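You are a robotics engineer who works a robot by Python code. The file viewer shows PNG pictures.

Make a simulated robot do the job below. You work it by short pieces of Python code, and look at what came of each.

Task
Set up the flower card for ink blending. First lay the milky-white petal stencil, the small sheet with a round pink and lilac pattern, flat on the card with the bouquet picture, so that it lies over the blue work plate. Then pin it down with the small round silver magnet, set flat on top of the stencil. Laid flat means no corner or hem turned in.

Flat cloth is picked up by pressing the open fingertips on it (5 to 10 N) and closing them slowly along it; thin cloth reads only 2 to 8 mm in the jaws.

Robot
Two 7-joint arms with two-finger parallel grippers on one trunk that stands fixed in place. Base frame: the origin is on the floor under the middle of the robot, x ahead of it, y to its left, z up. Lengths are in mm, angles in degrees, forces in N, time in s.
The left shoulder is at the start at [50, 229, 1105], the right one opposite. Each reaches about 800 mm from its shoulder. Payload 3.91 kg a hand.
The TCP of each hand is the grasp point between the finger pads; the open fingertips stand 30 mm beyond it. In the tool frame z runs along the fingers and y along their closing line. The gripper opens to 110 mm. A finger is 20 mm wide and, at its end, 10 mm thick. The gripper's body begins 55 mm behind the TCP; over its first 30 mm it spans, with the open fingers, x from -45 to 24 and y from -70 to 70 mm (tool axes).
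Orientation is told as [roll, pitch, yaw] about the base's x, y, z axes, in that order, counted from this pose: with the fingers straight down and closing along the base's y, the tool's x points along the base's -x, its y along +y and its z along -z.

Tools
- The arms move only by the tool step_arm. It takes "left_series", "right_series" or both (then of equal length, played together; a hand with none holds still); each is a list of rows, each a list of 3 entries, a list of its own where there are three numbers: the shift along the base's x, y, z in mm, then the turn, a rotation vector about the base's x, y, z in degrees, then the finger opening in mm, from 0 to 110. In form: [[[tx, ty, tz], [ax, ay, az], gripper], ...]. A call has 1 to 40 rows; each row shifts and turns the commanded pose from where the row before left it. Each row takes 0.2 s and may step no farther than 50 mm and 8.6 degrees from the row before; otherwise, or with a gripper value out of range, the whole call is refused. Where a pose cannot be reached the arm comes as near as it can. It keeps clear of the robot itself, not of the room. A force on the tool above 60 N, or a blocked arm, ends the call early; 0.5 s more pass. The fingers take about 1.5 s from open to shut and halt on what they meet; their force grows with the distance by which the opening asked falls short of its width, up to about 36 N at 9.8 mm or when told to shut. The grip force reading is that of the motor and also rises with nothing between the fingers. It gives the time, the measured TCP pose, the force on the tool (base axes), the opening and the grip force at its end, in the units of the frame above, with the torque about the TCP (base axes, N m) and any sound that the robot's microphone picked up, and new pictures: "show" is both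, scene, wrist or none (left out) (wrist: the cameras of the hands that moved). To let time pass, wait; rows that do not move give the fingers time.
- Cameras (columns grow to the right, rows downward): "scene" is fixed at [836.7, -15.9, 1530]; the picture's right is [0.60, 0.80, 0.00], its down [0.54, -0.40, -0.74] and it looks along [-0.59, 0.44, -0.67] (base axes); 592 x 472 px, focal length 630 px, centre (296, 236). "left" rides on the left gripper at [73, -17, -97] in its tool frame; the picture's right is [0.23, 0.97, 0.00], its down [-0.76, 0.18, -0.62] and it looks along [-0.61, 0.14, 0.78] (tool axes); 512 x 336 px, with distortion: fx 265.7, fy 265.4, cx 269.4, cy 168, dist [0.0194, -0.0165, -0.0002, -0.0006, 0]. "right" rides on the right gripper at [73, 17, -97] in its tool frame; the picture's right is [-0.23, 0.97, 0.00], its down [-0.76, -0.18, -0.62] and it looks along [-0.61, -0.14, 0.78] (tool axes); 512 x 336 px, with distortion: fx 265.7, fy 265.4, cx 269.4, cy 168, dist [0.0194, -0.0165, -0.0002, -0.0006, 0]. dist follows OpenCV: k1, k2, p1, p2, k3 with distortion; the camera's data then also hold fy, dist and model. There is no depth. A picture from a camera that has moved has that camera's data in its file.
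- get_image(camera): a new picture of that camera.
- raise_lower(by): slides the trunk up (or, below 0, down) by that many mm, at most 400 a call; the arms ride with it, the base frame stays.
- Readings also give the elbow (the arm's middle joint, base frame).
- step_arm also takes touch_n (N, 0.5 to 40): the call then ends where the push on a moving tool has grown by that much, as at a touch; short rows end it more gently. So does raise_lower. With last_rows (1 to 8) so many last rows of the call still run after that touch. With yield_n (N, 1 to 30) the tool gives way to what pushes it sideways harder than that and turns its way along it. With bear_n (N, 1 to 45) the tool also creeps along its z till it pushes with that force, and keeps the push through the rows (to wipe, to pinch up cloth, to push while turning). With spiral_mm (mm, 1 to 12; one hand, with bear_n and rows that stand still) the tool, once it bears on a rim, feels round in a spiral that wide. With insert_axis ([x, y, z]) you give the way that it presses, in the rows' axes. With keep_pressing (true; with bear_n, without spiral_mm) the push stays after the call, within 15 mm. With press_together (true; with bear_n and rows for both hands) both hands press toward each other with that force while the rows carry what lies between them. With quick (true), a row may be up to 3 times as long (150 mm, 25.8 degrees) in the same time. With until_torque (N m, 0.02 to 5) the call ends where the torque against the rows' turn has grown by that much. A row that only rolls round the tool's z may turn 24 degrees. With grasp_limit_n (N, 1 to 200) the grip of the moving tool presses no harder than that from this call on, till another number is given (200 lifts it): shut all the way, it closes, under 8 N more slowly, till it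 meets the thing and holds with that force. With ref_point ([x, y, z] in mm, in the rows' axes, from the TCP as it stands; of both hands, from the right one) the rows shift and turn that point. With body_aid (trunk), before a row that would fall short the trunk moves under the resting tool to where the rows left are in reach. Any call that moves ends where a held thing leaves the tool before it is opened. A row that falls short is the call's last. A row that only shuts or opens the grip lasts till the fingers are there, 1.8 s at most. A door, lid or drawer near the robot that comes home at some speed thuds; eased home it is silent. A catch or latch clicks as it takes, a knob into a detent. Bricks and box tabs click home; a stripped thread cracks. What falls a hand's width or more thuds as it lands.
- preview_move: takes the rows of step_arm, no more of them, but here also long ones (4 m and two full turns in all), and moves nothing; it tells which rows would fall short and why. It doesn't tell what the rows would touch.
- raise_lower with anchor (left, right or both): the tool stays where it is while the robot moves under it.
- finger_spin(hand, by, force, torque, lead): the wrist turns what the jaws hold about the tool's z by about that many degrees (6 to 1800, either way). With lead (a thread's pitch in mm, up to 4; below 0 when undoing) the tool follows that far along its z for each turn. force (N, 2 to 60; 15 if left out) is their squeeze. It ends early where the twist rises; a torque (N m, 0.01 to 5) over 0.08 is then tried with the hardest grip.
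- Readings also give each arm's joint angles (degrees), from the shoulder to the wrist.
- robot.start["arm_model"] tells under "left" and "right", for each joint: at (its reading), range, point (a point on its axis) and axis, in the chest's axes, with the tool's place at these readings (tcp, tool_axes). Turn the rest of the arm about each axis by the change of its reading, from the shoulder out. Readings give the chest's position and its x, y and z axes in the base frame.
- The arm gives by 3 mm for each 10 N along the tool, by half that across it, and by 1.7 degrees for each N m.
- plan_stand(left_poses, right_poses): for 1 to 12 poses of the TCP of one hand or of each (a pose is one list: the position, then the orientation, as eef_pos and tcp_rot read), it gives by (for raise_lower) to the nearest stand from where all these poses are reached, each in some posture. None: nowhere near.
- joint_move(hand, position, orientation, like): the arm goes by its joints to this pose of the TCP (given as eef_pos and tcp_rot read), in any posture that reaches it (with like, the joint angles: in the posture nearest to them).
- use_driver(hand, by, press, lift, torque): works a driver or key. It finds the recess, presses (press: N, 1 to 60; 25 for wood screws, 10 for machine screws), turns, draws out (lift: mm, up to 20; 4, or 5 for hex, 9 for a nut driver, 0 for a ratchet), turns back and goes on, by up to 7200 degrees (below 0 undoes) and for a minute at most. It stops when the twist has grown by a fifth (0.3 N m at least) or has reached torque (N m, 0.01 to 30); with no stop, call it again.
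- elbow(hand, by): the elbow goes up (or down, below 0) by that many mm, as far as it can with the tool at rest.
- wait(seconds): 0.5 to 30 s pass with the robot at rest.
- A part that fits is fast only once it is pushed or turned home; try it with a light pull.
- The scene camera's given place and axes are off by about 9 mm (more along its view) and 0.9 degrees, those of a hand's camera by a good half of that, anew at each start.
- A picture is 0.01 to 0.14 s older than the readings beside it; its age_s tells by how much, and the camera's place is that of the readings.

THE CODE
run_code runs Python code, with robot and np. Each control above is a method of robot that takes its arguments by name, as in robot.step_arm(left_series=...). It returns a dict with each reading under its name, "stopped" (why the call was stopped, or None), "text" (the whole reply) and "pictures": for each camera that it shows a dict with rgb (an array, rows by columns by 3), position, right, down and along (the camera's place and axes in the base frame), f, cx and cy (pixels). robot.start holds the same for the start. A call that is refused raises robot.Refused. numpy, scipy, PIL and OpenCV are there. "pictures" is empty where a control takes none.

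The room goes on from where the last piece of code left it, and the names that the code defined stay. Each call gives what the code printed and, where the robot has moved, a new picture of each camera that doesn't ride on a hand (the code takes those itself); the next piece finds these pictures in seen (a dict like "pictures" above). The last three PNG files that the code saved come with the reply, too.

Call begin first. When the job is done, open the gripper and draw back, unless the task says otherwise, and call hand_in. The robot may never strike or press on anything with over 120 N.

Request:
begin()

```text
The code runs in /workdir/runs/start0.
t: 0.0
left_eef_pos: [260.8, 394.2, 1034.7]
left_tcp_rot: [0.0, 0.0, 0.0]
left_force: [-0.3, -0.3, 0.1]
left_ft_torque: [0.0, -0.04, -0.01]
left_width: 110.1
left_finger_force: 0.1
left_joint angles: [33.2, 122.5, -22.8, 130.3, 119.7, -83.4, 23.0]
left_elbow: [-23.2, 496.4, 1247.9]
right_eef_pos: [415.1, 11.1, 1024.9]
right_tcp_rot: [0.1, -0.1, 0.0]
right_force: [0.7, -0.3, -0.3]
right_ft_torque: [0.01, 0.0, 0.03]
right_width: 109.8
right_finger_force: 0.1
right_joint angles: [86.9, 9.0, -66.3, 92.4, 87.7, -113.3, 82.2]
right_elbow: [360.3, -261.2, 1096.9]
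trunk travel left (down, up): [-325.0, 178.0]
chest position: [1.9, 0.1, 1105.6]
chest axes: [[1.0, 0.0, 0.0], [0.0, 1.0, 0.0], [0.0, 0.0, 1.0]]
at 0 s; pictures: scene
```

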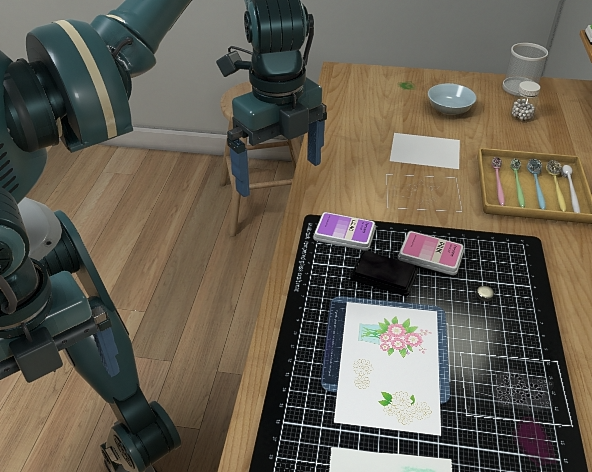

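```python
from PIL import Image
import json
print(robot.start.keys())
print(robot.start['text'] if 'text' in robot.start else '')
def save(p,name,s=2):
    im=Image.fromarray(p['rgb']); im=im.resize((im.width*s,im.height*s),Image.LANCZOS); im.save(name)
P={}
for c in ['scene','left','right']:
    r=robot.get_image(camera=c)
    p=r['pictures'][c]; P[c]=p
    print(c,{k:v for k,v in p.items() if k!='rgb'})
    save(p,c+'.png',2 if c!='scene' else 3)
print(robot.start['arm_model'])
```

```text
dict_keys(['stopped', 'text', 't', 'left_eef_pos', 'left_tcp_rot', 'left_force', 'left_ft_torque', 'left_width', 'left_finger_force', 'left_joint angles', 'left_elbow', 'right_eef_pos', 'right_tcp_rot', 'right_force', 'right_ft_torque', 'right_width', 'right_finger_force', 'right_joint angles', 'right_elbow', 'trunk travel left (down, up)', 'chest position', 'chest axes', 'pictures', 'arm_model'])
t: 0.0
left_eef_pos: [260.8, 394.2, 1034.7]
left_tcp_rot: [0.0, 0.0, 0.0]
left_force: [-0.3, -0.3, 0.1]
left_ft_torque: [0.0, -0.04, -0.01]
left_width: 110.1
left_finger_force: 0.1
left_joint angles: [33.2, 122.5, -22.8, 130.3, 119.7, -83.4, 23.0]
left_elbow: [-23.2, 496.4, 1247.9]
right_eef_pos: [415.1, 11.1, 1024.9]
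right_tcp_rot: [0.1, -0.1, 0.0]
right_force: [0.7, -0.3, -0.3]
right_ft_torque: [0.01, 0.0, 0.03]
right_width: 109.8
right_finger_force: 0.1
right_joint angles: [86.9, 9.0, -66.3, 92.4, 87.7, -113.3, 82.2]
right_elbow: [360.3, -261.2, 1096.9]
trunk travel left (down, up): [-325.0, 178.0]
chest position: [1.9, 0.1, 1105.6]
chest axes: [[1.0, 0.0, 0.0], [0.0, 1.0, 0.0], [0.0, 0.0, 1.0]]
scene {'position': array([ 836.7,  -15.9, 1530. ]), 'right': array([0.6001, 0.7999, 0.    ]), 'down': array([ 0.538 , -0.4037, -0.74  ]), 'along': array([-0.5919,  0.4441, -0.6726]), 'f': 629.6, 'cx': 296.0, 'cy': 236.0, 'age_s': 0.067}
left {'position': array([ 188.2,  376.8, 1131.7]), 'right': array([-0.2287,  0.9735, -0.0011]), 'down': array([0.7613, 0.1795, 0.623 ]), 'along': array([ 0.6068,  0.1416, -0.7822]), 'f': 265.7, 'cx': 269.4, 'cy': 168.0, 'fy': 265.4, 'dist': array([ 0.0194, -0.0165, -0.0002, -0.0006,  0.    ]), 'model': 'radial', 'age_s': 0.031}
right {'position': array([ 341.5,   29.2, 1120.9]), 'right': array([2.262e-01, 9.740e-01, 4.000e-04]), 'down': array([ 0.7611, -0.177 ,  0.624 ]), 'along': array([ 0.6079, -0.1409, -0.7814]), 'f': 265.7, 'cx': 269.4, 'cy': 168.0, 'fy': 265.4, 'dist': array([ 0.0194, -0.0165, -0.0002, -0.0006,  0.    ]), 'model': 'radial', 'age_s': 0.038}
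{'left': {'at': [33.18, 122.5, -22.76, 130.33, 119.7, -83.39, 23.01], 'range': [[-66.0, 170.0], [-23.0, 147.0], [-147.0, 147.0], [2.0, 144.0], [-164.0, 164.0], [-115.0, 115.0], [-172.0, 172.0]], 'point': [[50.0, 164.6, 0.0], [50.0, 229.0, 0.0], [22.7, 307.4, 41.8], [-22.2, 494.6, 144.0], [73.5, 473.0, 142.9], [260.1, 393.9, 119.6], [260.1, 394.0, 64.6]], 'axis': [[0.0, -1.0, 0.0], [0.8369, 0.0, 0.5473], [0.2941, -0.8434, -0.4497], [0.1019, 0.4955, -0.8626], [-0.9148, 0.3874, 0.1145], [-0.39, -0.9208, -0.0006], [-0.0009, -0.0002, 1.0]], 'slides': [False, False, False, False, False, False, False], 'tcp': [260.3, 394.0, -70.4], 'tool_axes': [[-1.0, -0.001, -0.0009], [-0.001, 1.0, 0.0002], [0.0009, 0.0002, -1.0]]}, 'right': {'at': [86.94, 9.01, -66.31, 92.37, 87.73, -113.29, 82.2], 'range': [[-66.0, 170.0], [-23.0, 147.0], [-147.0, 147.0], [2.0, 144.0], [-164.0, 164.0], [-115.0, 115.0], [-172.0, 172.0]], 'point': [[50.0, -164.6, 0.0], [50.0, -229.0, 0.0], [141.7, -243.6, -4.9], [359.0, -259.5, -8.5], [390.8, -174.5, 28.7], [416.0, 11.2, 109.4], [416.0, 11.2, 54.4]], 'axis': [[0.0, -1.0, 0.0], [-0.0534, 0.0, -0.9986], [0.9862, -0.1567, -0.0528], [-0.014, -0.3969, 0.9178], [0.1239, 0.9101, 0.3954], [0.9909, -0.1348, -0.0001], [-0.0001, 0.0, -1.0]], 'slides': [False, False, False, False, False, False, False], 'tcp': [416.0, 11.2, -80.6], 'tool_axes': [[-1.0, -0.0008, 0.0001], [-0.0008, 1.0, 0.0], [-0.0001, 0.0, -1.0]]}}
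at 0 s; pictures: scene.png, left.png, right.png
```

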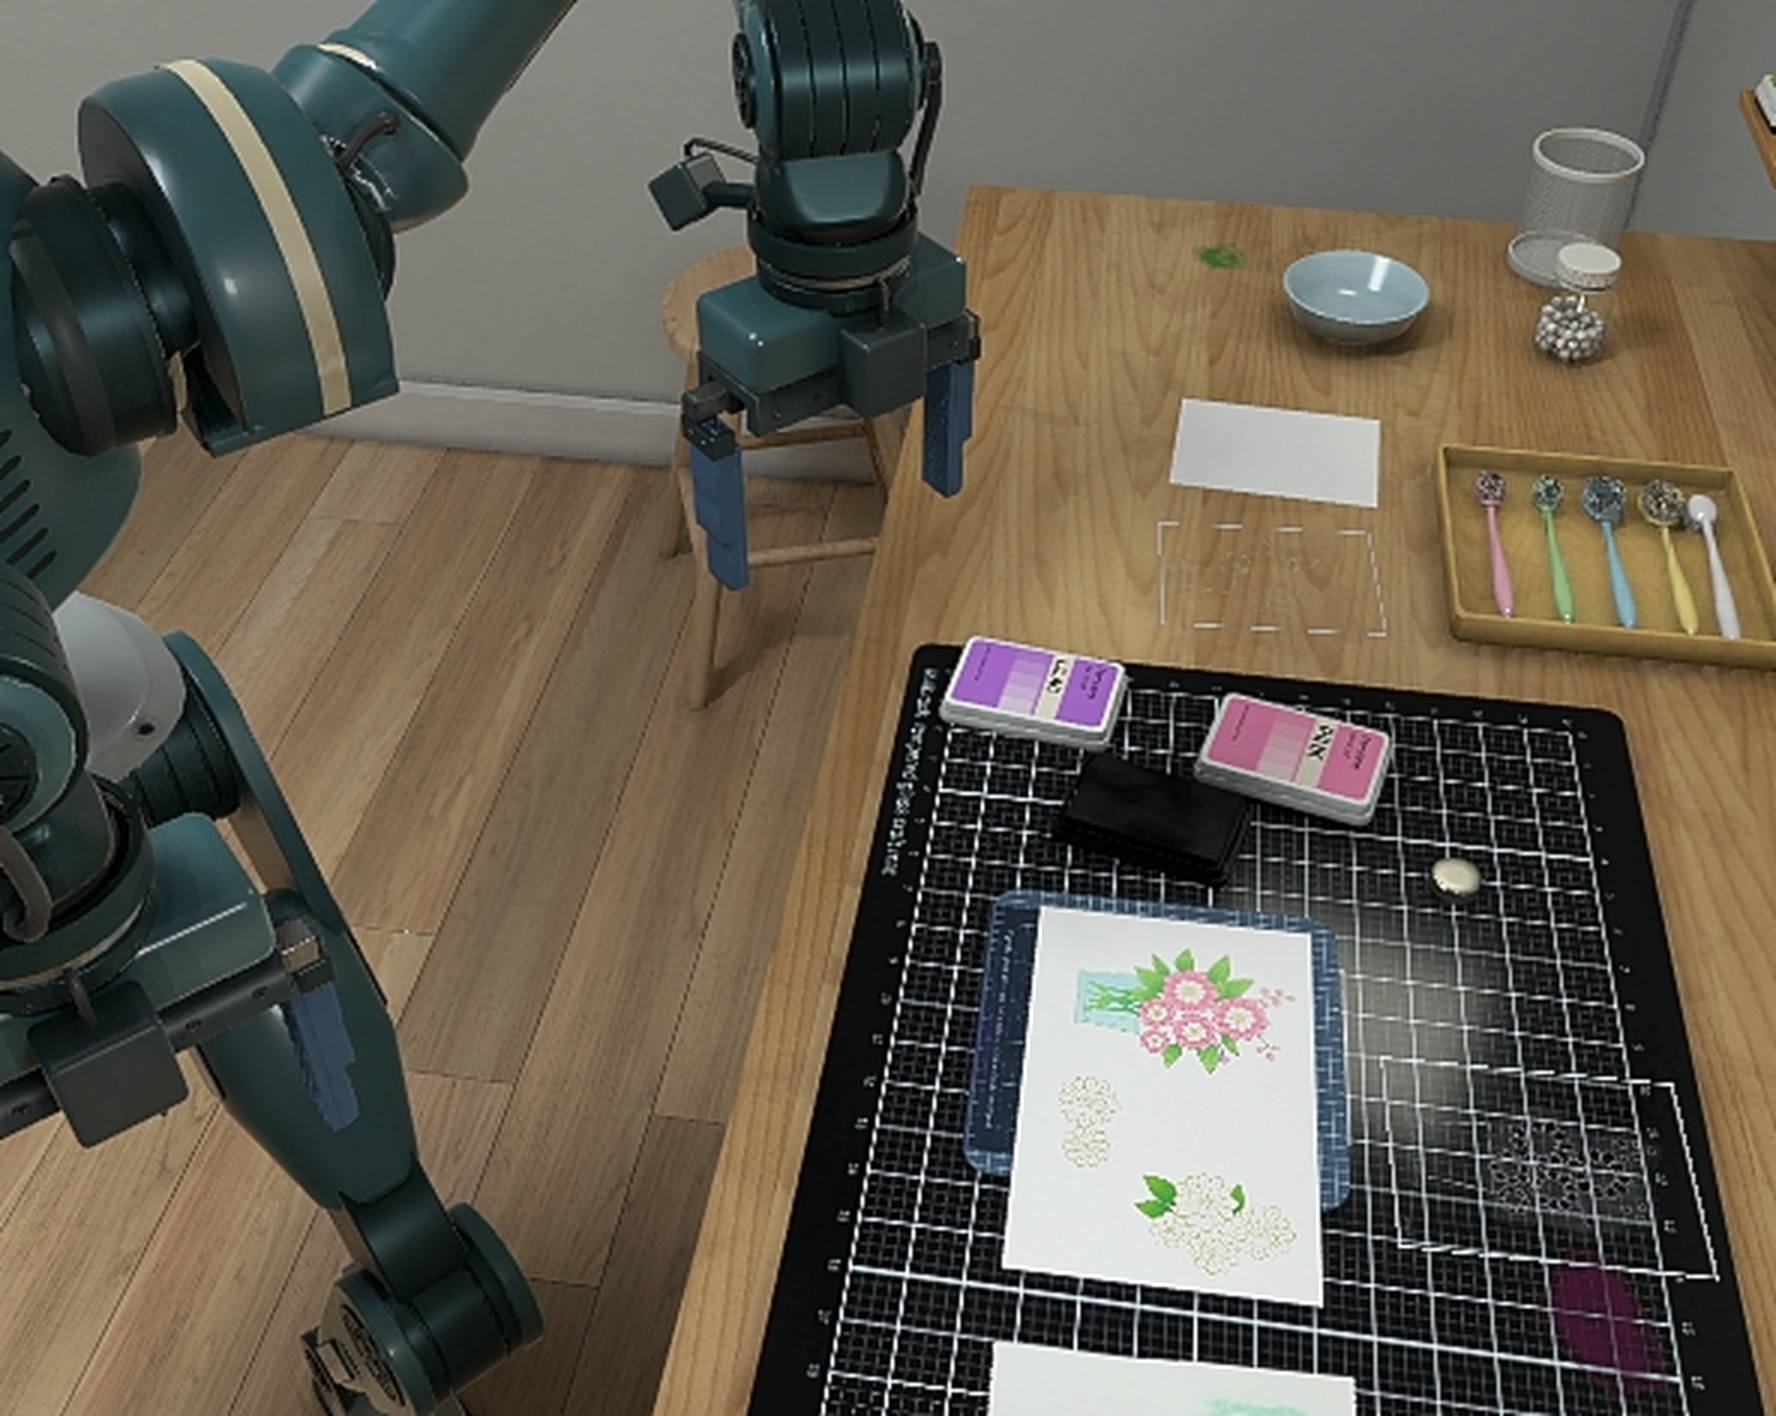

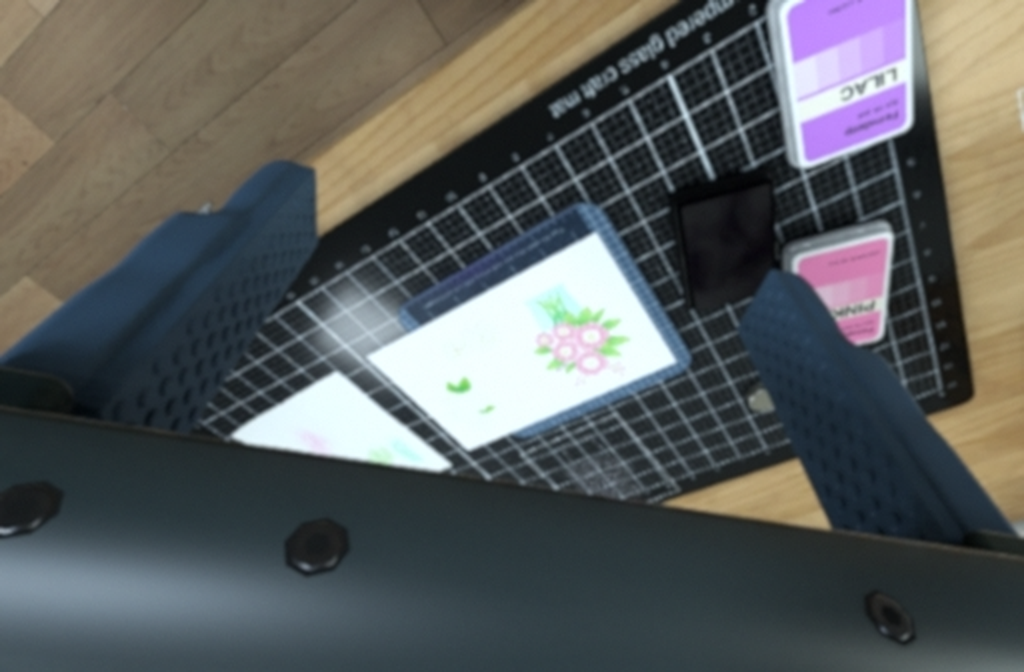

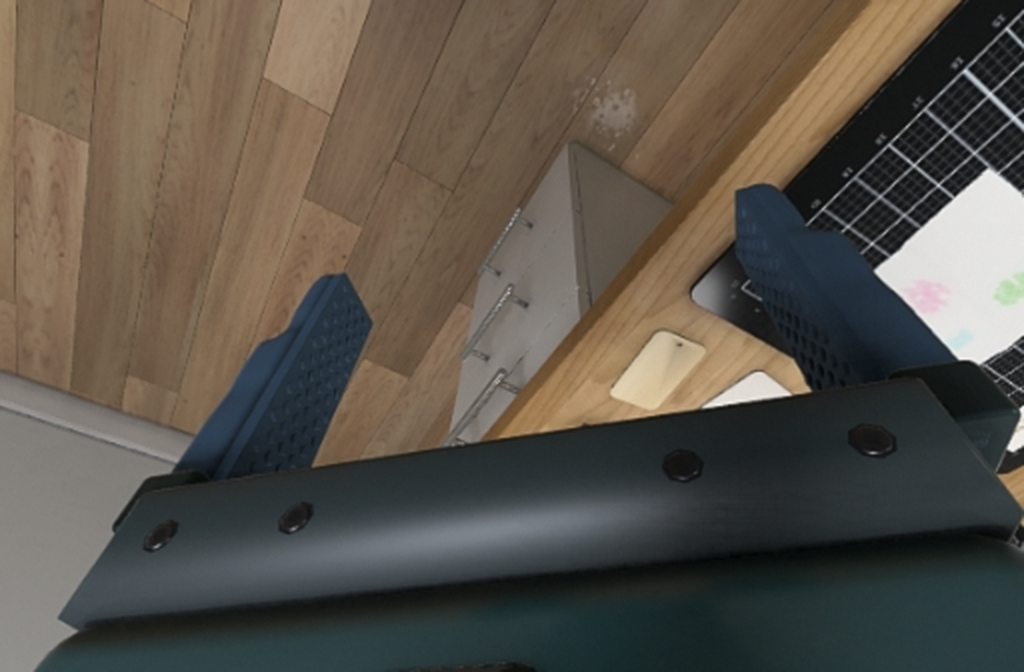

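```python
import cv2
def ray(p,u,v):
    if 'dist' in p:
        K=np.array([[p['f'],0,p['cx']],[0,p['fy'],p['cy']],[0,0,1]])
        x,y=cv2.undistortPoints(np.array([[[u,v]]],float),K,np.array(p['dist'],float))[0,0]
    else:
        x=(u-p['cx'])/p['f']; y=(v-p['cy'])/p['f']
    d=np.array(p['along'])+x*np.array(p['right'])+y*np.array(p['down'])
    return np.array(p['position'],float),d/np.linalg.norm(d)
def onz(p,u,v,z):
    o,d=ray(p,u,v); return o+d*(z-o[2])/d[2]
def tri(obs):
    A=np.zeros((3,3));b=np.zeros(3);R=[]
    for p,u,v in obs:
        o,d=ray(p,u,v);M=np.eye(3)-np.outer(d,d);A+=M;b+=M@o;R.append((M,o))
    X=np.linalg.solve(A,b)
    return X,[float(np.linalg.norm(M@(X-o))) for M,o in R]
def proj(p,X):
    X=np.atleast_2d(X)-np.array(p['position'])
    z=X@np.array(p['along']);x=X@np.array(p['right'])/z;y=X@np.array(p['down'])/z
    if 'dist' in p:
        k1,k2,p1,p2,k3=p['dist'];r2=x*x+y*y;s=1+k1*r2+k2*r2*r2+k3*r2**3
        bad=(r2>2.5)|(z<=0)
        x,y=x*s+2*p1*x*y+p2*(r2+2*x*x),y*s+p1*(r2+2*y*y)+2*p2*x*y
        x=np.where(bad,-99,x)
    return np.stack([p['cx']+p['f']*x,p['cy']+p.get('fy',p['f'])*y],-1)
for a,b in [((1041,908),(595,232)),((1310,935),(678,364)),((1321,1305),(470,450)),((1004,1266),(367,357))]:
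    print(tri([(P['scene'],a[0]/3-.33,a[1]/3-.33),(P['left'],b[0]/2-.25,b[1]/2-.25)]))
```

```text
(array([352.73808633, 452.5702539 , 783.43340994]), [4.5479024932083485, 4.547902493208463])
(array([451.97927559, 553.07249665, 788.60182157]), [7.892140541242058, 7.892140541242059])
(array([604.78543491, 399.19611089, 789.58314805]), [6.193513257703737, 6.193513257703604])
(array([507.66910756, 298.53464358, 788.58673312]), [3.468673248379246, 3.468673248379274])
at 0 s; pictures: none, as the robot has not moved
```

```python
def ortho(p,x0,x1,y0,y1,z,s=2,name=None,grid=50):
    # image up = +x, image left = +y
    H=int((x1-x0)*s);W=int((y1-y0)*s)
    xs=x1-(np.arange(H)+.5)/s; ys=y1-(np.arange(W)+.5)/s
    XX,YY=np.meshgrid(xs,ys,indexing='ij')
    uv=proj(p,np.stack([XX.ravel(),YY.ravel(),np.full(XX.size,z)],-1)).reshape(H,W,2).astype(np.float32)
    im=cv2.remap(p['rgb'],uv[...,0],uv[...,1],cv2.INTER_CUBIC)
    if grid:
        im=im.copy()
        for x in range(int(np.ceil(x0/grid)*grid),int(x1)+1,grid):
            r=int((x1-x)*s); cv2.putText(im,str(x),(2,r-2),0,.45,(255,255,0),1)
            for y in range(int(np.ceil(y0/grid)*grid),int(y1)+1,grid):
                c=int((y1-y)*s); cv2.drawMarker(im,(c,r),(255,0,0),cv2.MARKER_CROSS,7,1)
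        for y in range(int(np.ceil(y0/grid)*grid),int(y1)+1,grid):
            c=int((y1-y)*s); cv2.putText(im,str(y),(c+2,12),0,.45,(255,255,0),1)
    if name: Image.fromarray(im).save(name)
    return im
ortho(P['scene'],0,850,100,1100,785,1.4,'o.png');
```

```text
at 0 s; pictures: o.png
```

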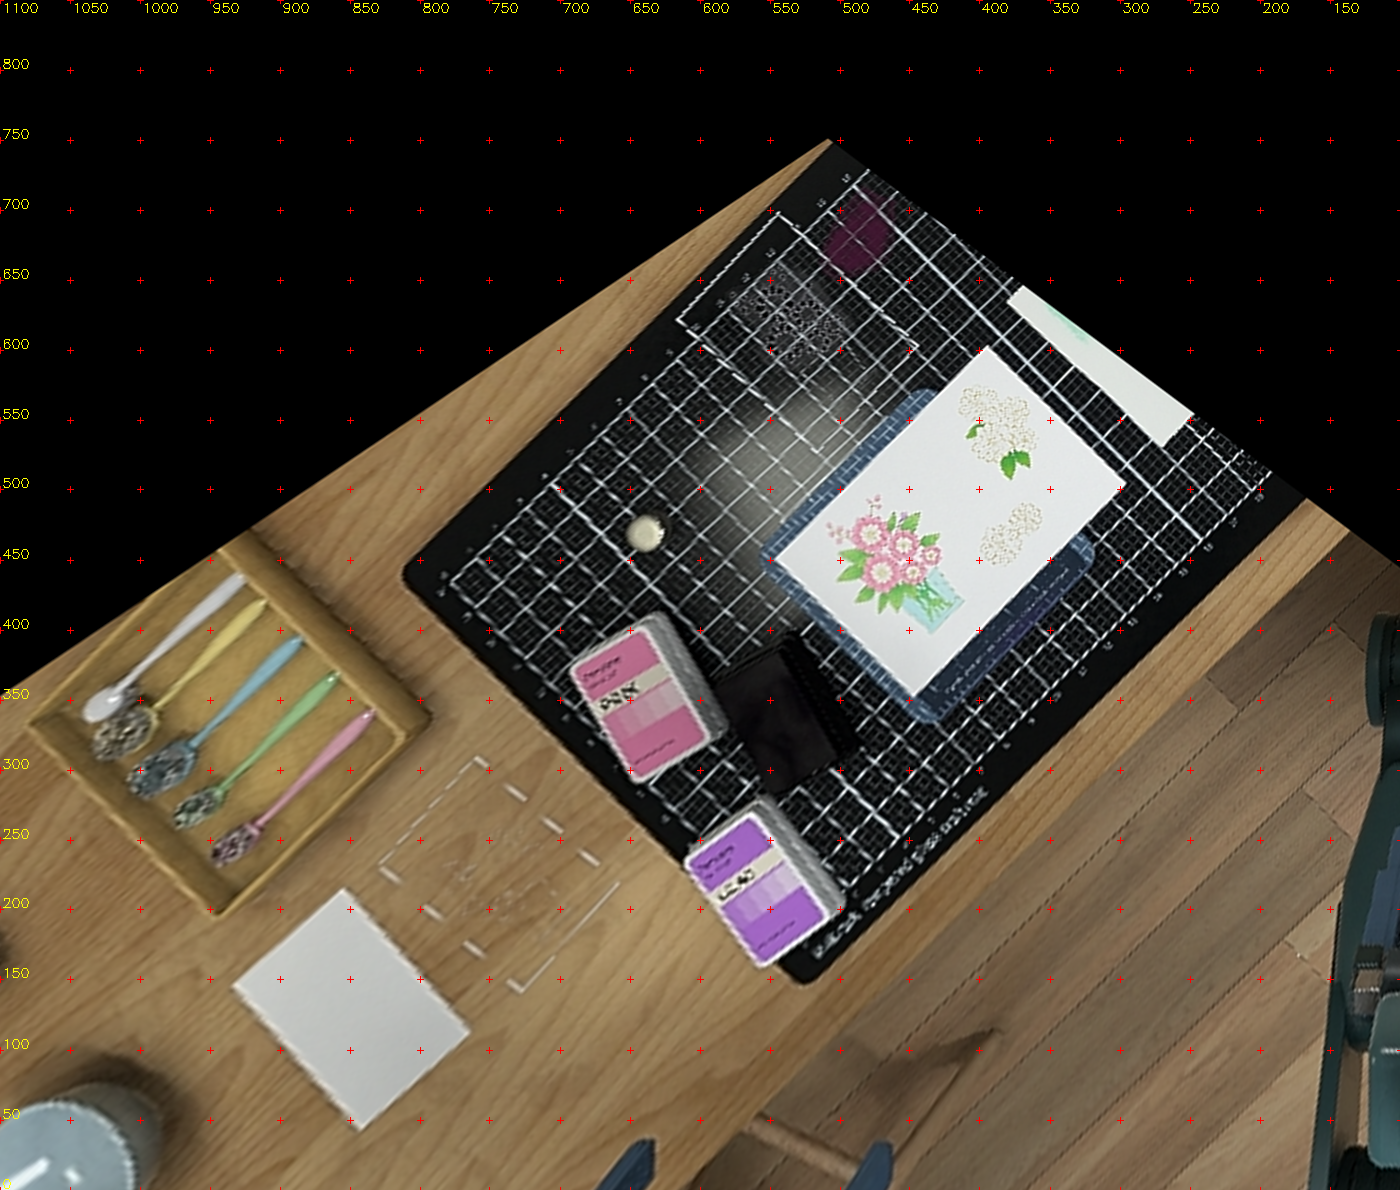

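```python
from scipy.spatial.transform import Rotation as Rot
R0=np.diag([-1.,1,-1])
S=dict(robot.start)
def upd(r):
    for k,v in r.items():
        if k not in('pictures',): S[k]=v
    return r
def pos(h): return np.array(S[h+'_eef_pos'],float)
def rot(h): return Rot.from_euler('xyz',S[h+'_tcp_rot'],degrees=True)
G={'left':110,'right':110}
def rows(h,p=None,e=None,g=None,step=40,astep=7,n=None):
    dp=np.zeros(3) if p is None else np.array(p,float)-pos(h)
    dr=np.zeros(3) if e is None else (Rot.from_euler('xyz',e,degrees=True)*rot(h).inv()).as_rotvec(degrees=True)
    if g is not None: G[h]=g
    if n is None: n=max(1,int(np.ceil(np.linalg.norm(dp)/step)),int(np.ceil(np.linalg.norm(dr)/astep)))
    return [[list(map(float,dp/n)),list(map(float,dr/n)),float(G[h])] for _ in range(n)]
def rep(h,r=None):
    print(h,'t',S['t'],'pos',S[h+'_eef_pos'],'rot',S[h+'_tcp_rot'],'F',S[h+'_force'],'T',S[h+'_ft_torque'],'w',S[h+'_width'],'ff',S[h+'_finger_force'],'stop',S['stopped'])
def go(h,p=None,e=None,g=None,step=40,astep=7,n=None,quiet=False,**kw):
    rs=rows(h,p,e,g,step,astep,n)
    r=upd(robot.step_arm(**{h+'_series':rs},**kw))
    if not quiet: rep(h)
    return r
def prev(h,p=None,e=None):
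    r=robot.preview_move(**{h+'_series':rows(h,p,e)}); print(r['text'])
def pic(c,name=None,s=2):
    p=robot.get_image(camera=c)['pictures'][c]
    if name: save(p,name,s)
    return p
prev('right',[560,130,1080],[0,0,0])
prev('left',[480,480,1060],[0,0,0])
```

```text
right hand would fall short: row 5 (row 5: joint 2 at its end (1 is at the shoulder); short by 38.0 mm and 0.0 degrees; no clear posture reaches the last pose from here; it does with the tool turned by [21.0, -21.0, 0.0] degrees about the base axes; with body_aid the robot looks for a place from which the rows are in reach)
every row is in reach
at 0 s; pictures: scene
```

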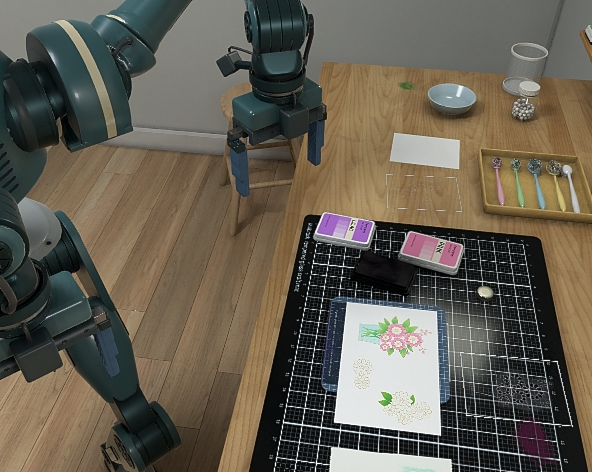

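```python
prev('right',[520,60,1040],[0,0,35])
r=go('right',[520,60,1040],[0,0,35])
A1=pic('right','right.png')
r=go('left',[470,430,1040],[0,0,-10])
A2=pic('left','left.png')
```

```text
every row is in reach
right t 1.7 pos [521.1, 60.5, 1039.6] rot [-0.1, 0.1, 35.1] F [0.1, 0.9, -0.1] T [0.0, 0.01, 0.0] w 109.8 ff 0.1 stop None
left t 3.4 pos [469.1, 430.5, 1039.2] rot [0.0, -0.2, -9.9] F [0.4, 0.0, 0.1] T [-0.03, 0.03, 0.02] w 110.1 ff 0.2 stop None
at 3 s; pictures: scene, right.png, left.png
```

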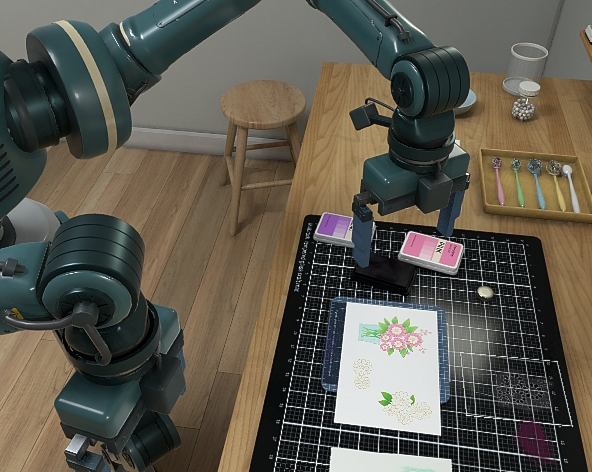

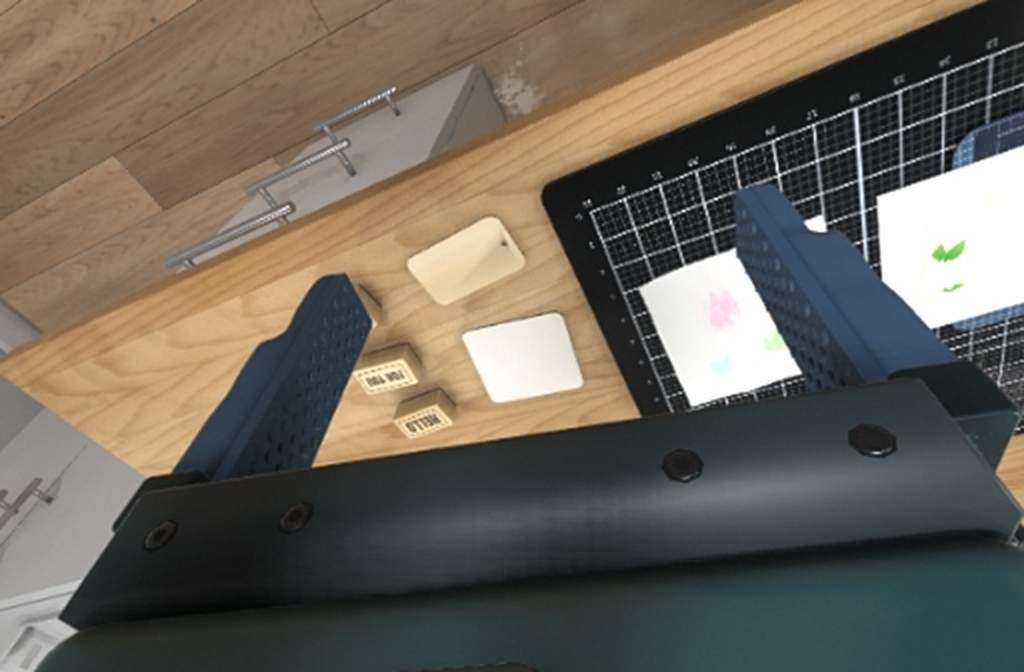

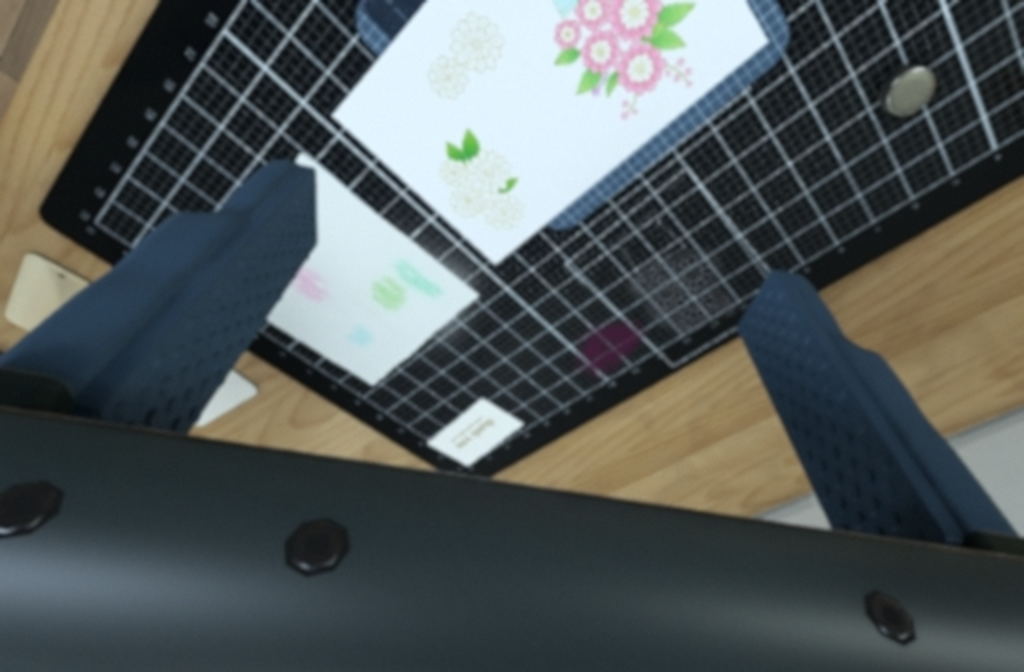

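```python
prev('left',[570,520,880],[0,0,20])
r=go('left',[570,520,880],[0,0,20])
A3=pic('left','left.png',3)
ortho(A3,480,740,400,660,786,4,'o.png');
```

```text
left hand would fall short: row 6 (row 6: joint 1, 2, 5 at its end (1 is at the shoulder); short by 24.0 mm and 3.0 degrees; another posture of the arm reaches the last pose; with body_aid the robot looks for a place from which the rows are in reach)
left t 5.3 pos [558.2, 507.0, 900.0] rot [0.0, -0.2, 16.8] F [0.0, 0.7, 0.0] T [0.02, -0.03, 0.0] w 110.1 ff 0.1 stop None
at 5 s; pictures: scene, left.png, o.png
```

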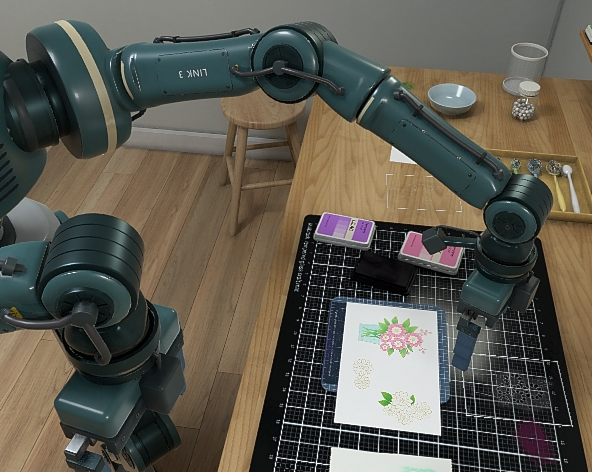

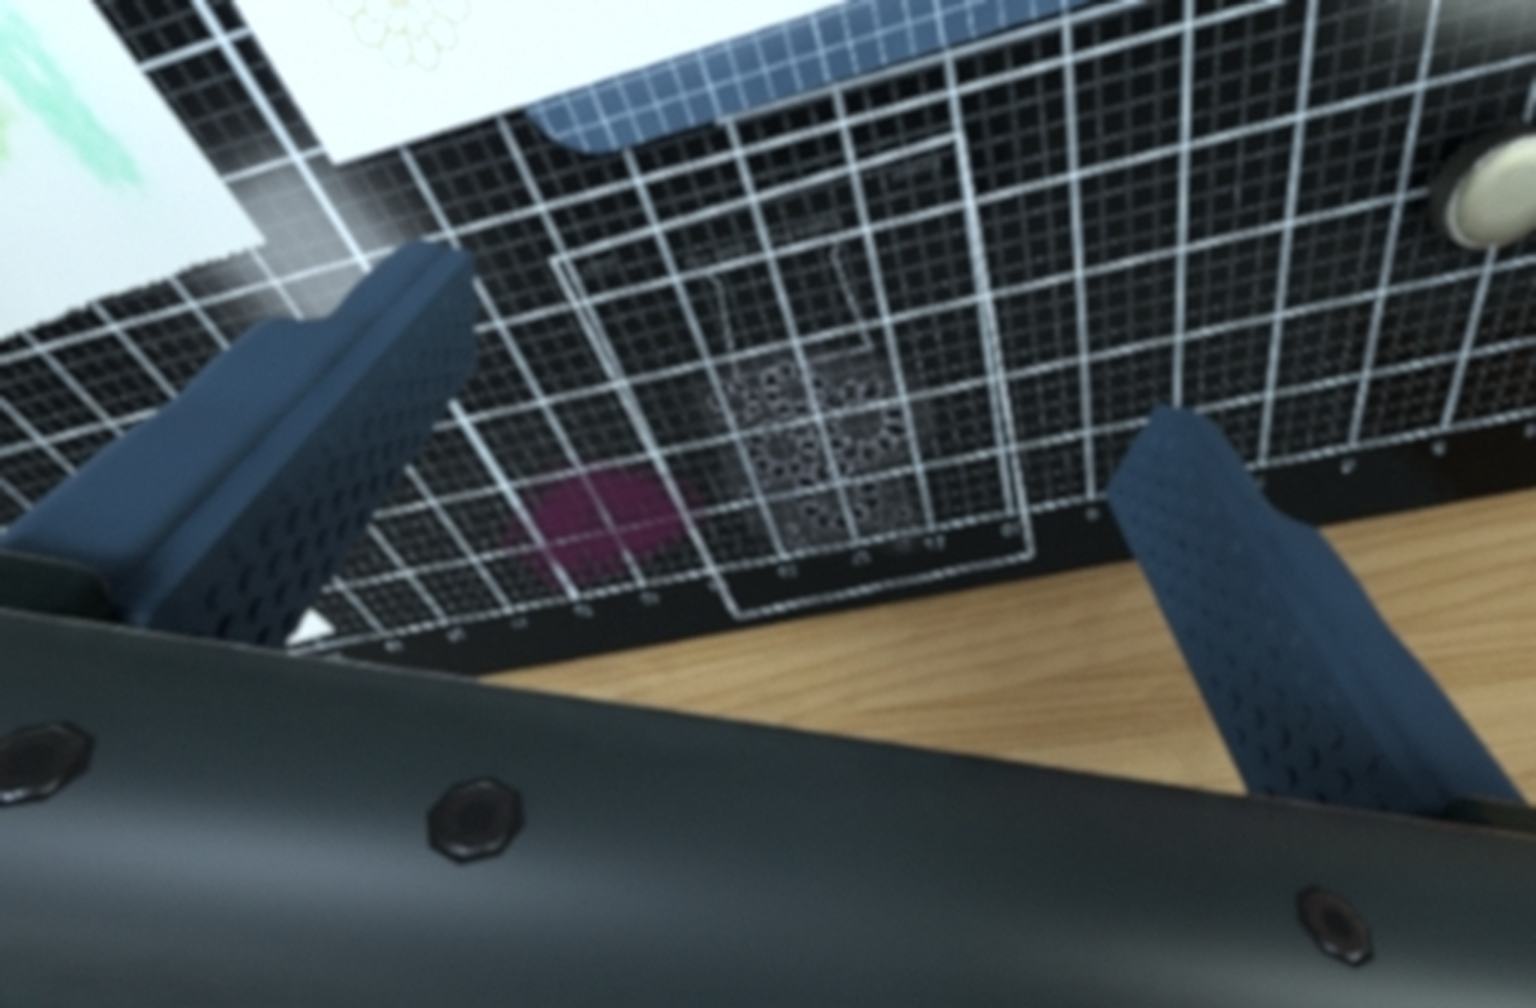

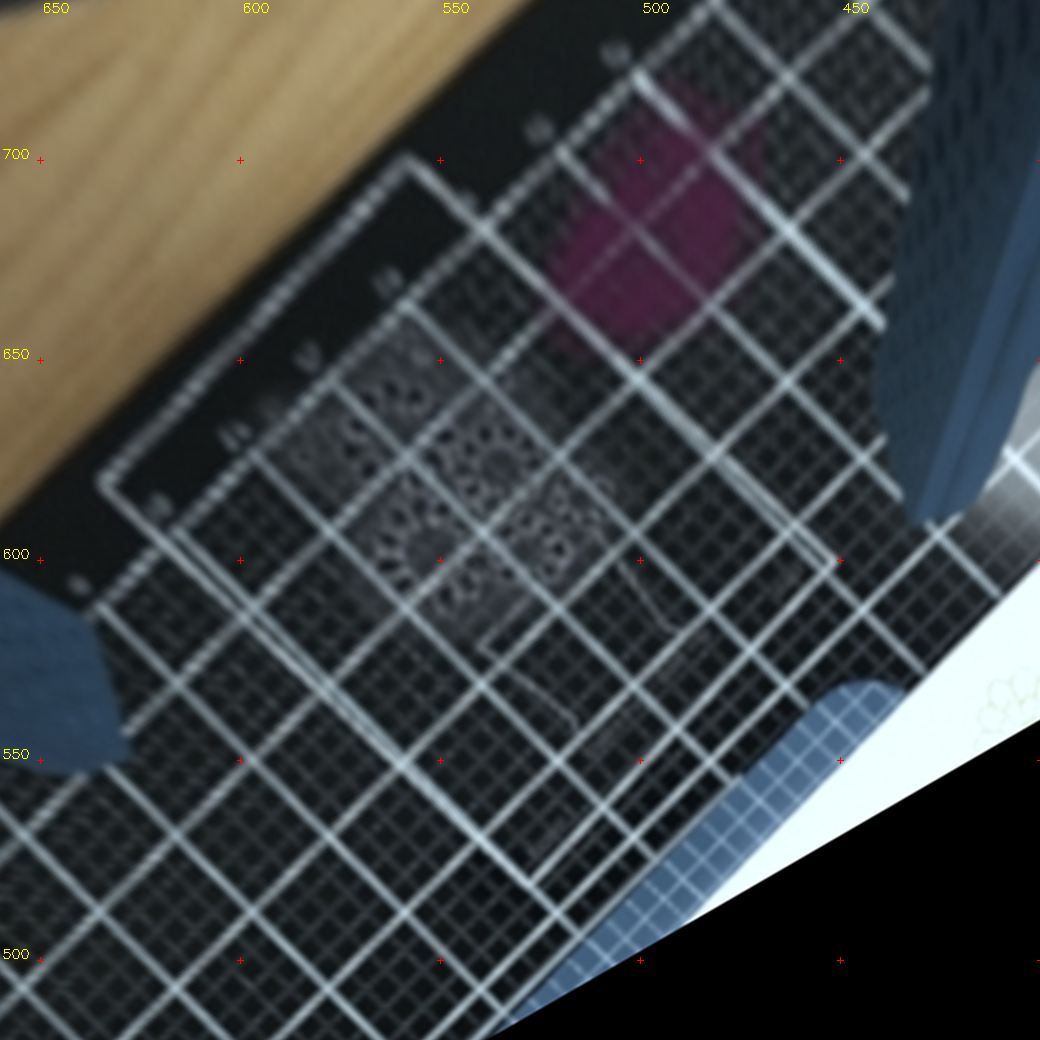

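```python
print(S['left_joint angles'],S['left_elbow'],S['chest position'])
r=go('left',[470,500,960],[0,0,20])
print(S['left_joint angles'],S['left_elbow'],S['chest position'])
A4=pic('left','left4.png',2)
prev('left',[230,690,920],[0,0,50])
```

```text
[-66.4, 146.6, 5.3, 45.0, 160.7, -66.5, -4.6] [293.0, 400.8, 1190.3] [0.1, -0.2, 1105.2]
left t 6.4 pos [471.1, 500.7, 957.0] rot [-0.1, -0.3, 19.6] F [-0.3, -0.5, 0.1] T [0.01, 0.0, -0.01] w 110.1 ff 0.0 stop None
[-37.4, 132.8, 5.0, 77.3, 135.8, -64.8, 13.1] [193.3, 453.7, 1260.7] [0.1, 0.0, 1105.0]
every row is in reach
at 6 s; pictures: scene, left4.png
```

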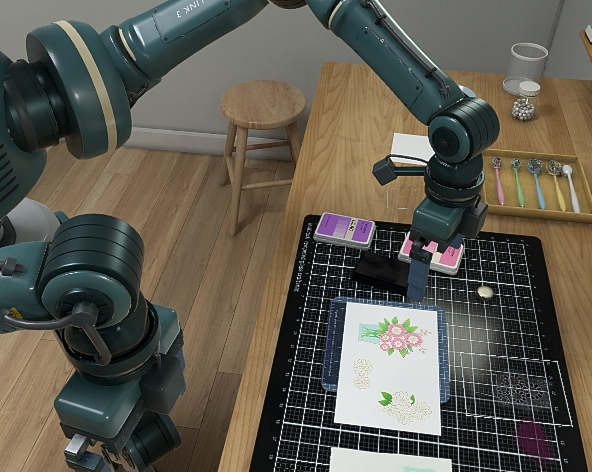

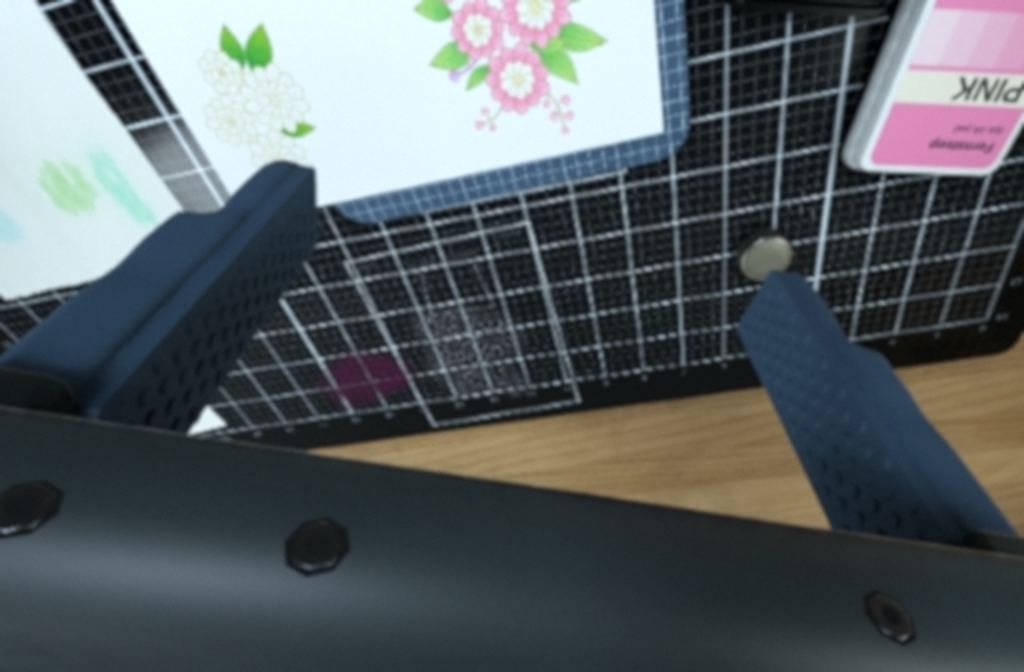

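```python
r=go('left',[230,690,930],[0,0,50])
print(S['left_joint angles'],S['left_elbow'],S['chest position'])
A5=pic('left','left.png',3)
ortho(A5,50,380,620,950,786,3,'o.png');
```

```text
left t 8.4 pos [230.8, 693.2, 929.6] rot [0.1, 0.3, 50.3] F [0.1, 0.1, 0.9] T [0.05, 0.03, -0.02] w 110.1 ff 0.0 stop None
[9.2, 120.9, -54.1, 78.1, 134.6, -62.0, 8.8] [36.4, 504.5, 1250.7] [-0.1, 0.1, 1105.5]
at 8 s; pictures: scene, left.png, o.png
```

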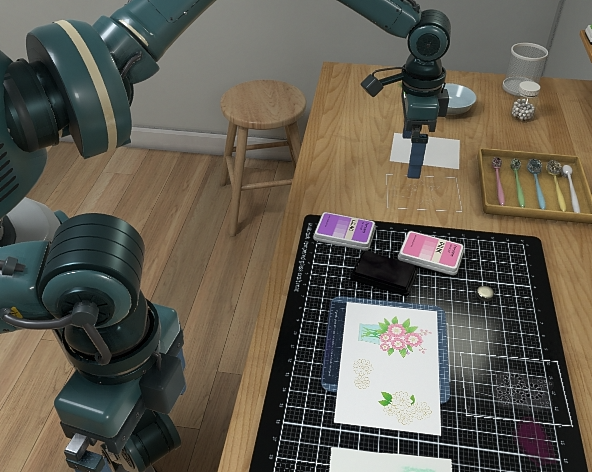

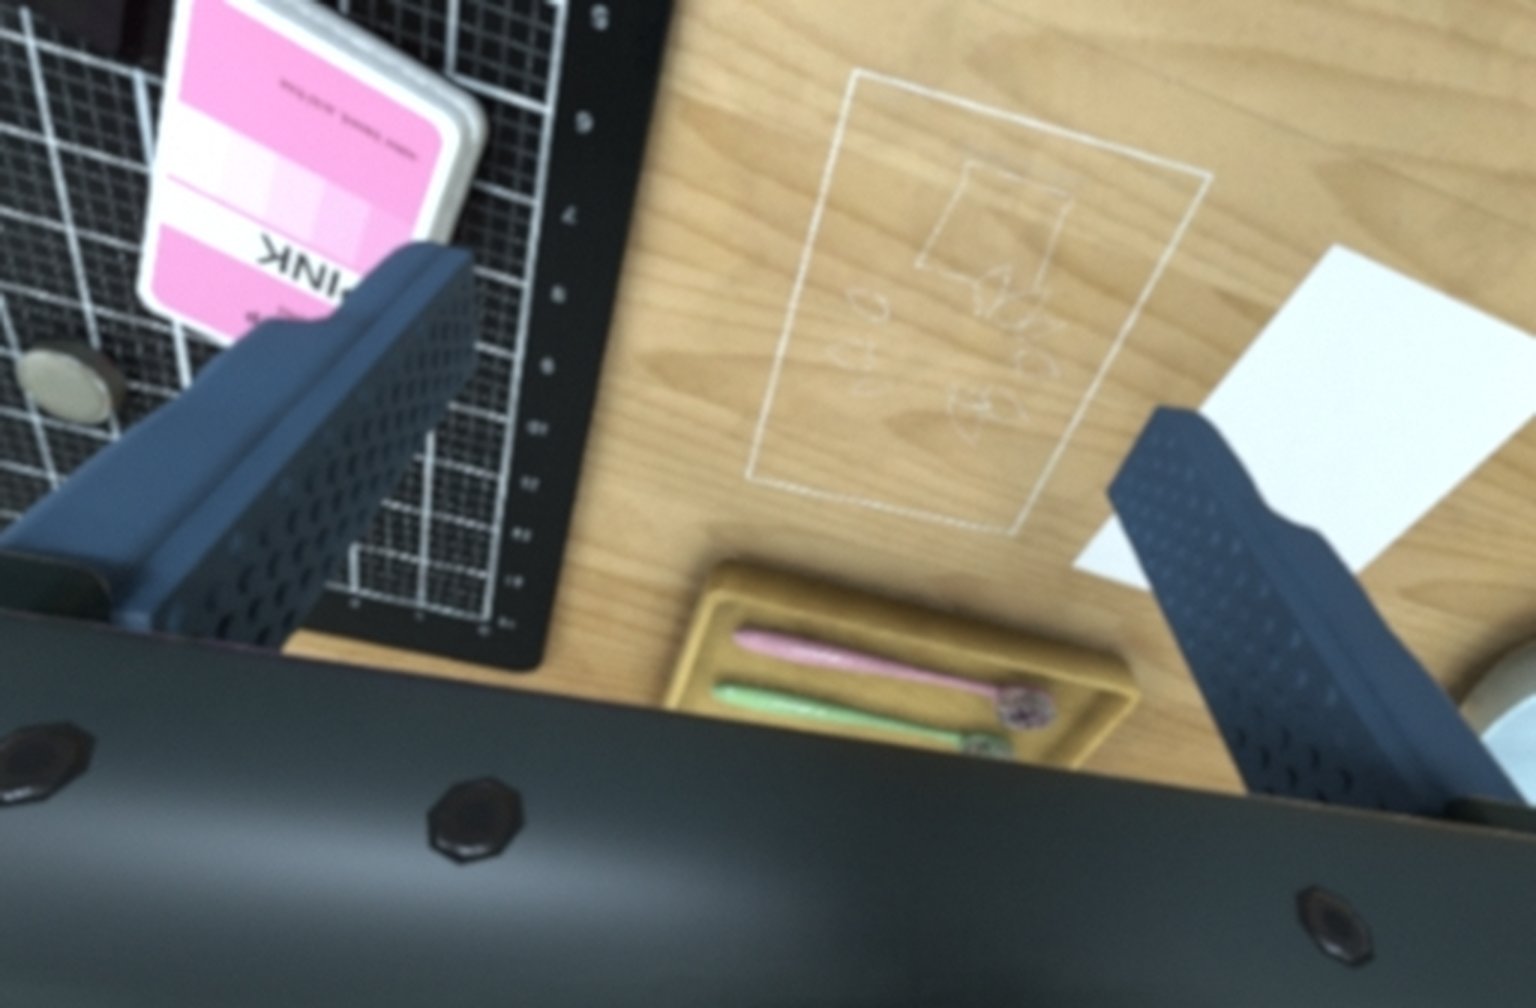

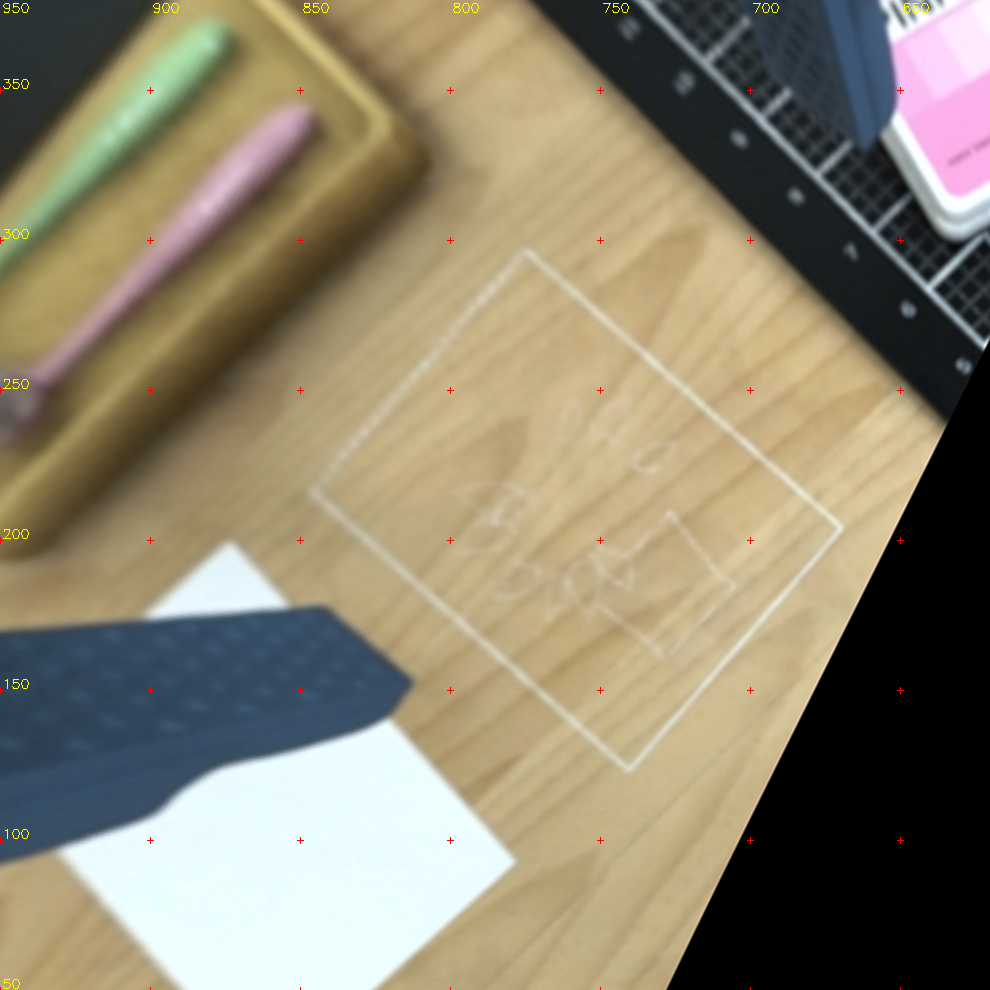

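```python
def px(u,v,s): return ((u+.5)/s-.5,(v+.5)/s-.5)
a3=[(553,262),(958,131),(1032,554),(738,616)]
a4=[(347,263),(527,221),(580,402),(437,426)]
sc=[(1400,1245),(1383,1059),(1672,1084),(1718,1278)]
for a,b,c in zip(a3,a4,sc):
    print(tri([(A3,*px(*a,3)),(A4,*px(*b,2))]),tri([(A3,*px(*a,3)),(A4,*px(*b,2)),(P['scene'],*px(*c,3))]))
print('magnet',tri([(A4,*px(767,258,2)),(A5,*px(66,385,3)),(A2,*px(911,91,2))]))
for yaw in [-45,0,45,90,135]:
    for p in [[600,540,820],[460,440,820],[465,640,820]]:
        r=robot.plan_stand(left_poses=[p+[0,0,yaw]]);print(yaw,p,r['text'][:150].replace('\n',' '))
```

```text
(array([595.51550331, 452.88295066, 794.57162927]), [0.4290192683227623, 0.42901926832279624]) (array([602.9102377 , 450.80996028, 780.72589469]), [0.4680194222937084, 2.9354236209682525, 3.2103881341734737])
(array([516.27626685, 523.28541697, 799.92280027]), [0.10706269292222736, 0.10706269292215158]) (array([523.05403351, 528.39508994, 773.89247198]), [4.048753564135266, 4.1694055197162445, 3.3426310713323666])
(array([609.80790928, 623.60634927, 800.53228692]), [0.2850811205840947, 0.2850811205840317]) (array([620.01942196, 630.64465243, 782.63038826]), [5.402063863043938, 4.6084959453403505, 9.342446177033823])
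(array([696.98766076, 557.26886048, 788.89038936]), [0.21509385592359095, 0.2150938559234541]) (array([699.04611851, 555.18091479, 783.76865452]), [3.847396982997981, 4.2246088748113335, 8.063414438500864])
magnet (array([461.05787662, 638.49055817, 809.81111638]), [1.1104110650670707, 4.38560147838379, 4.7143337596212005])
-45 [600, 540, 820] by: None
-45 [460, 440, 820] by: 0.0
-45 [465, 640, 820] by: None
0 [600, 540, 820] by: None
0 [460, 440, 820] by: 0.0
0 [465, 640, 820] by: None
45 [600, 540, 820] by: None
45 [460, 440, 820] by: 0.0
45 [465, 640, 820] by: None
90 [600, 540, 820] by: None
90 [460, 440, 820] by: 0.0
90 [465, 640, 820] by: None
135 [600, 540, 820] by: None
135 [460, 440, 820] by: 0.0
135 [465, 640, 820] by: None
at 8 s; pictures: scene
```

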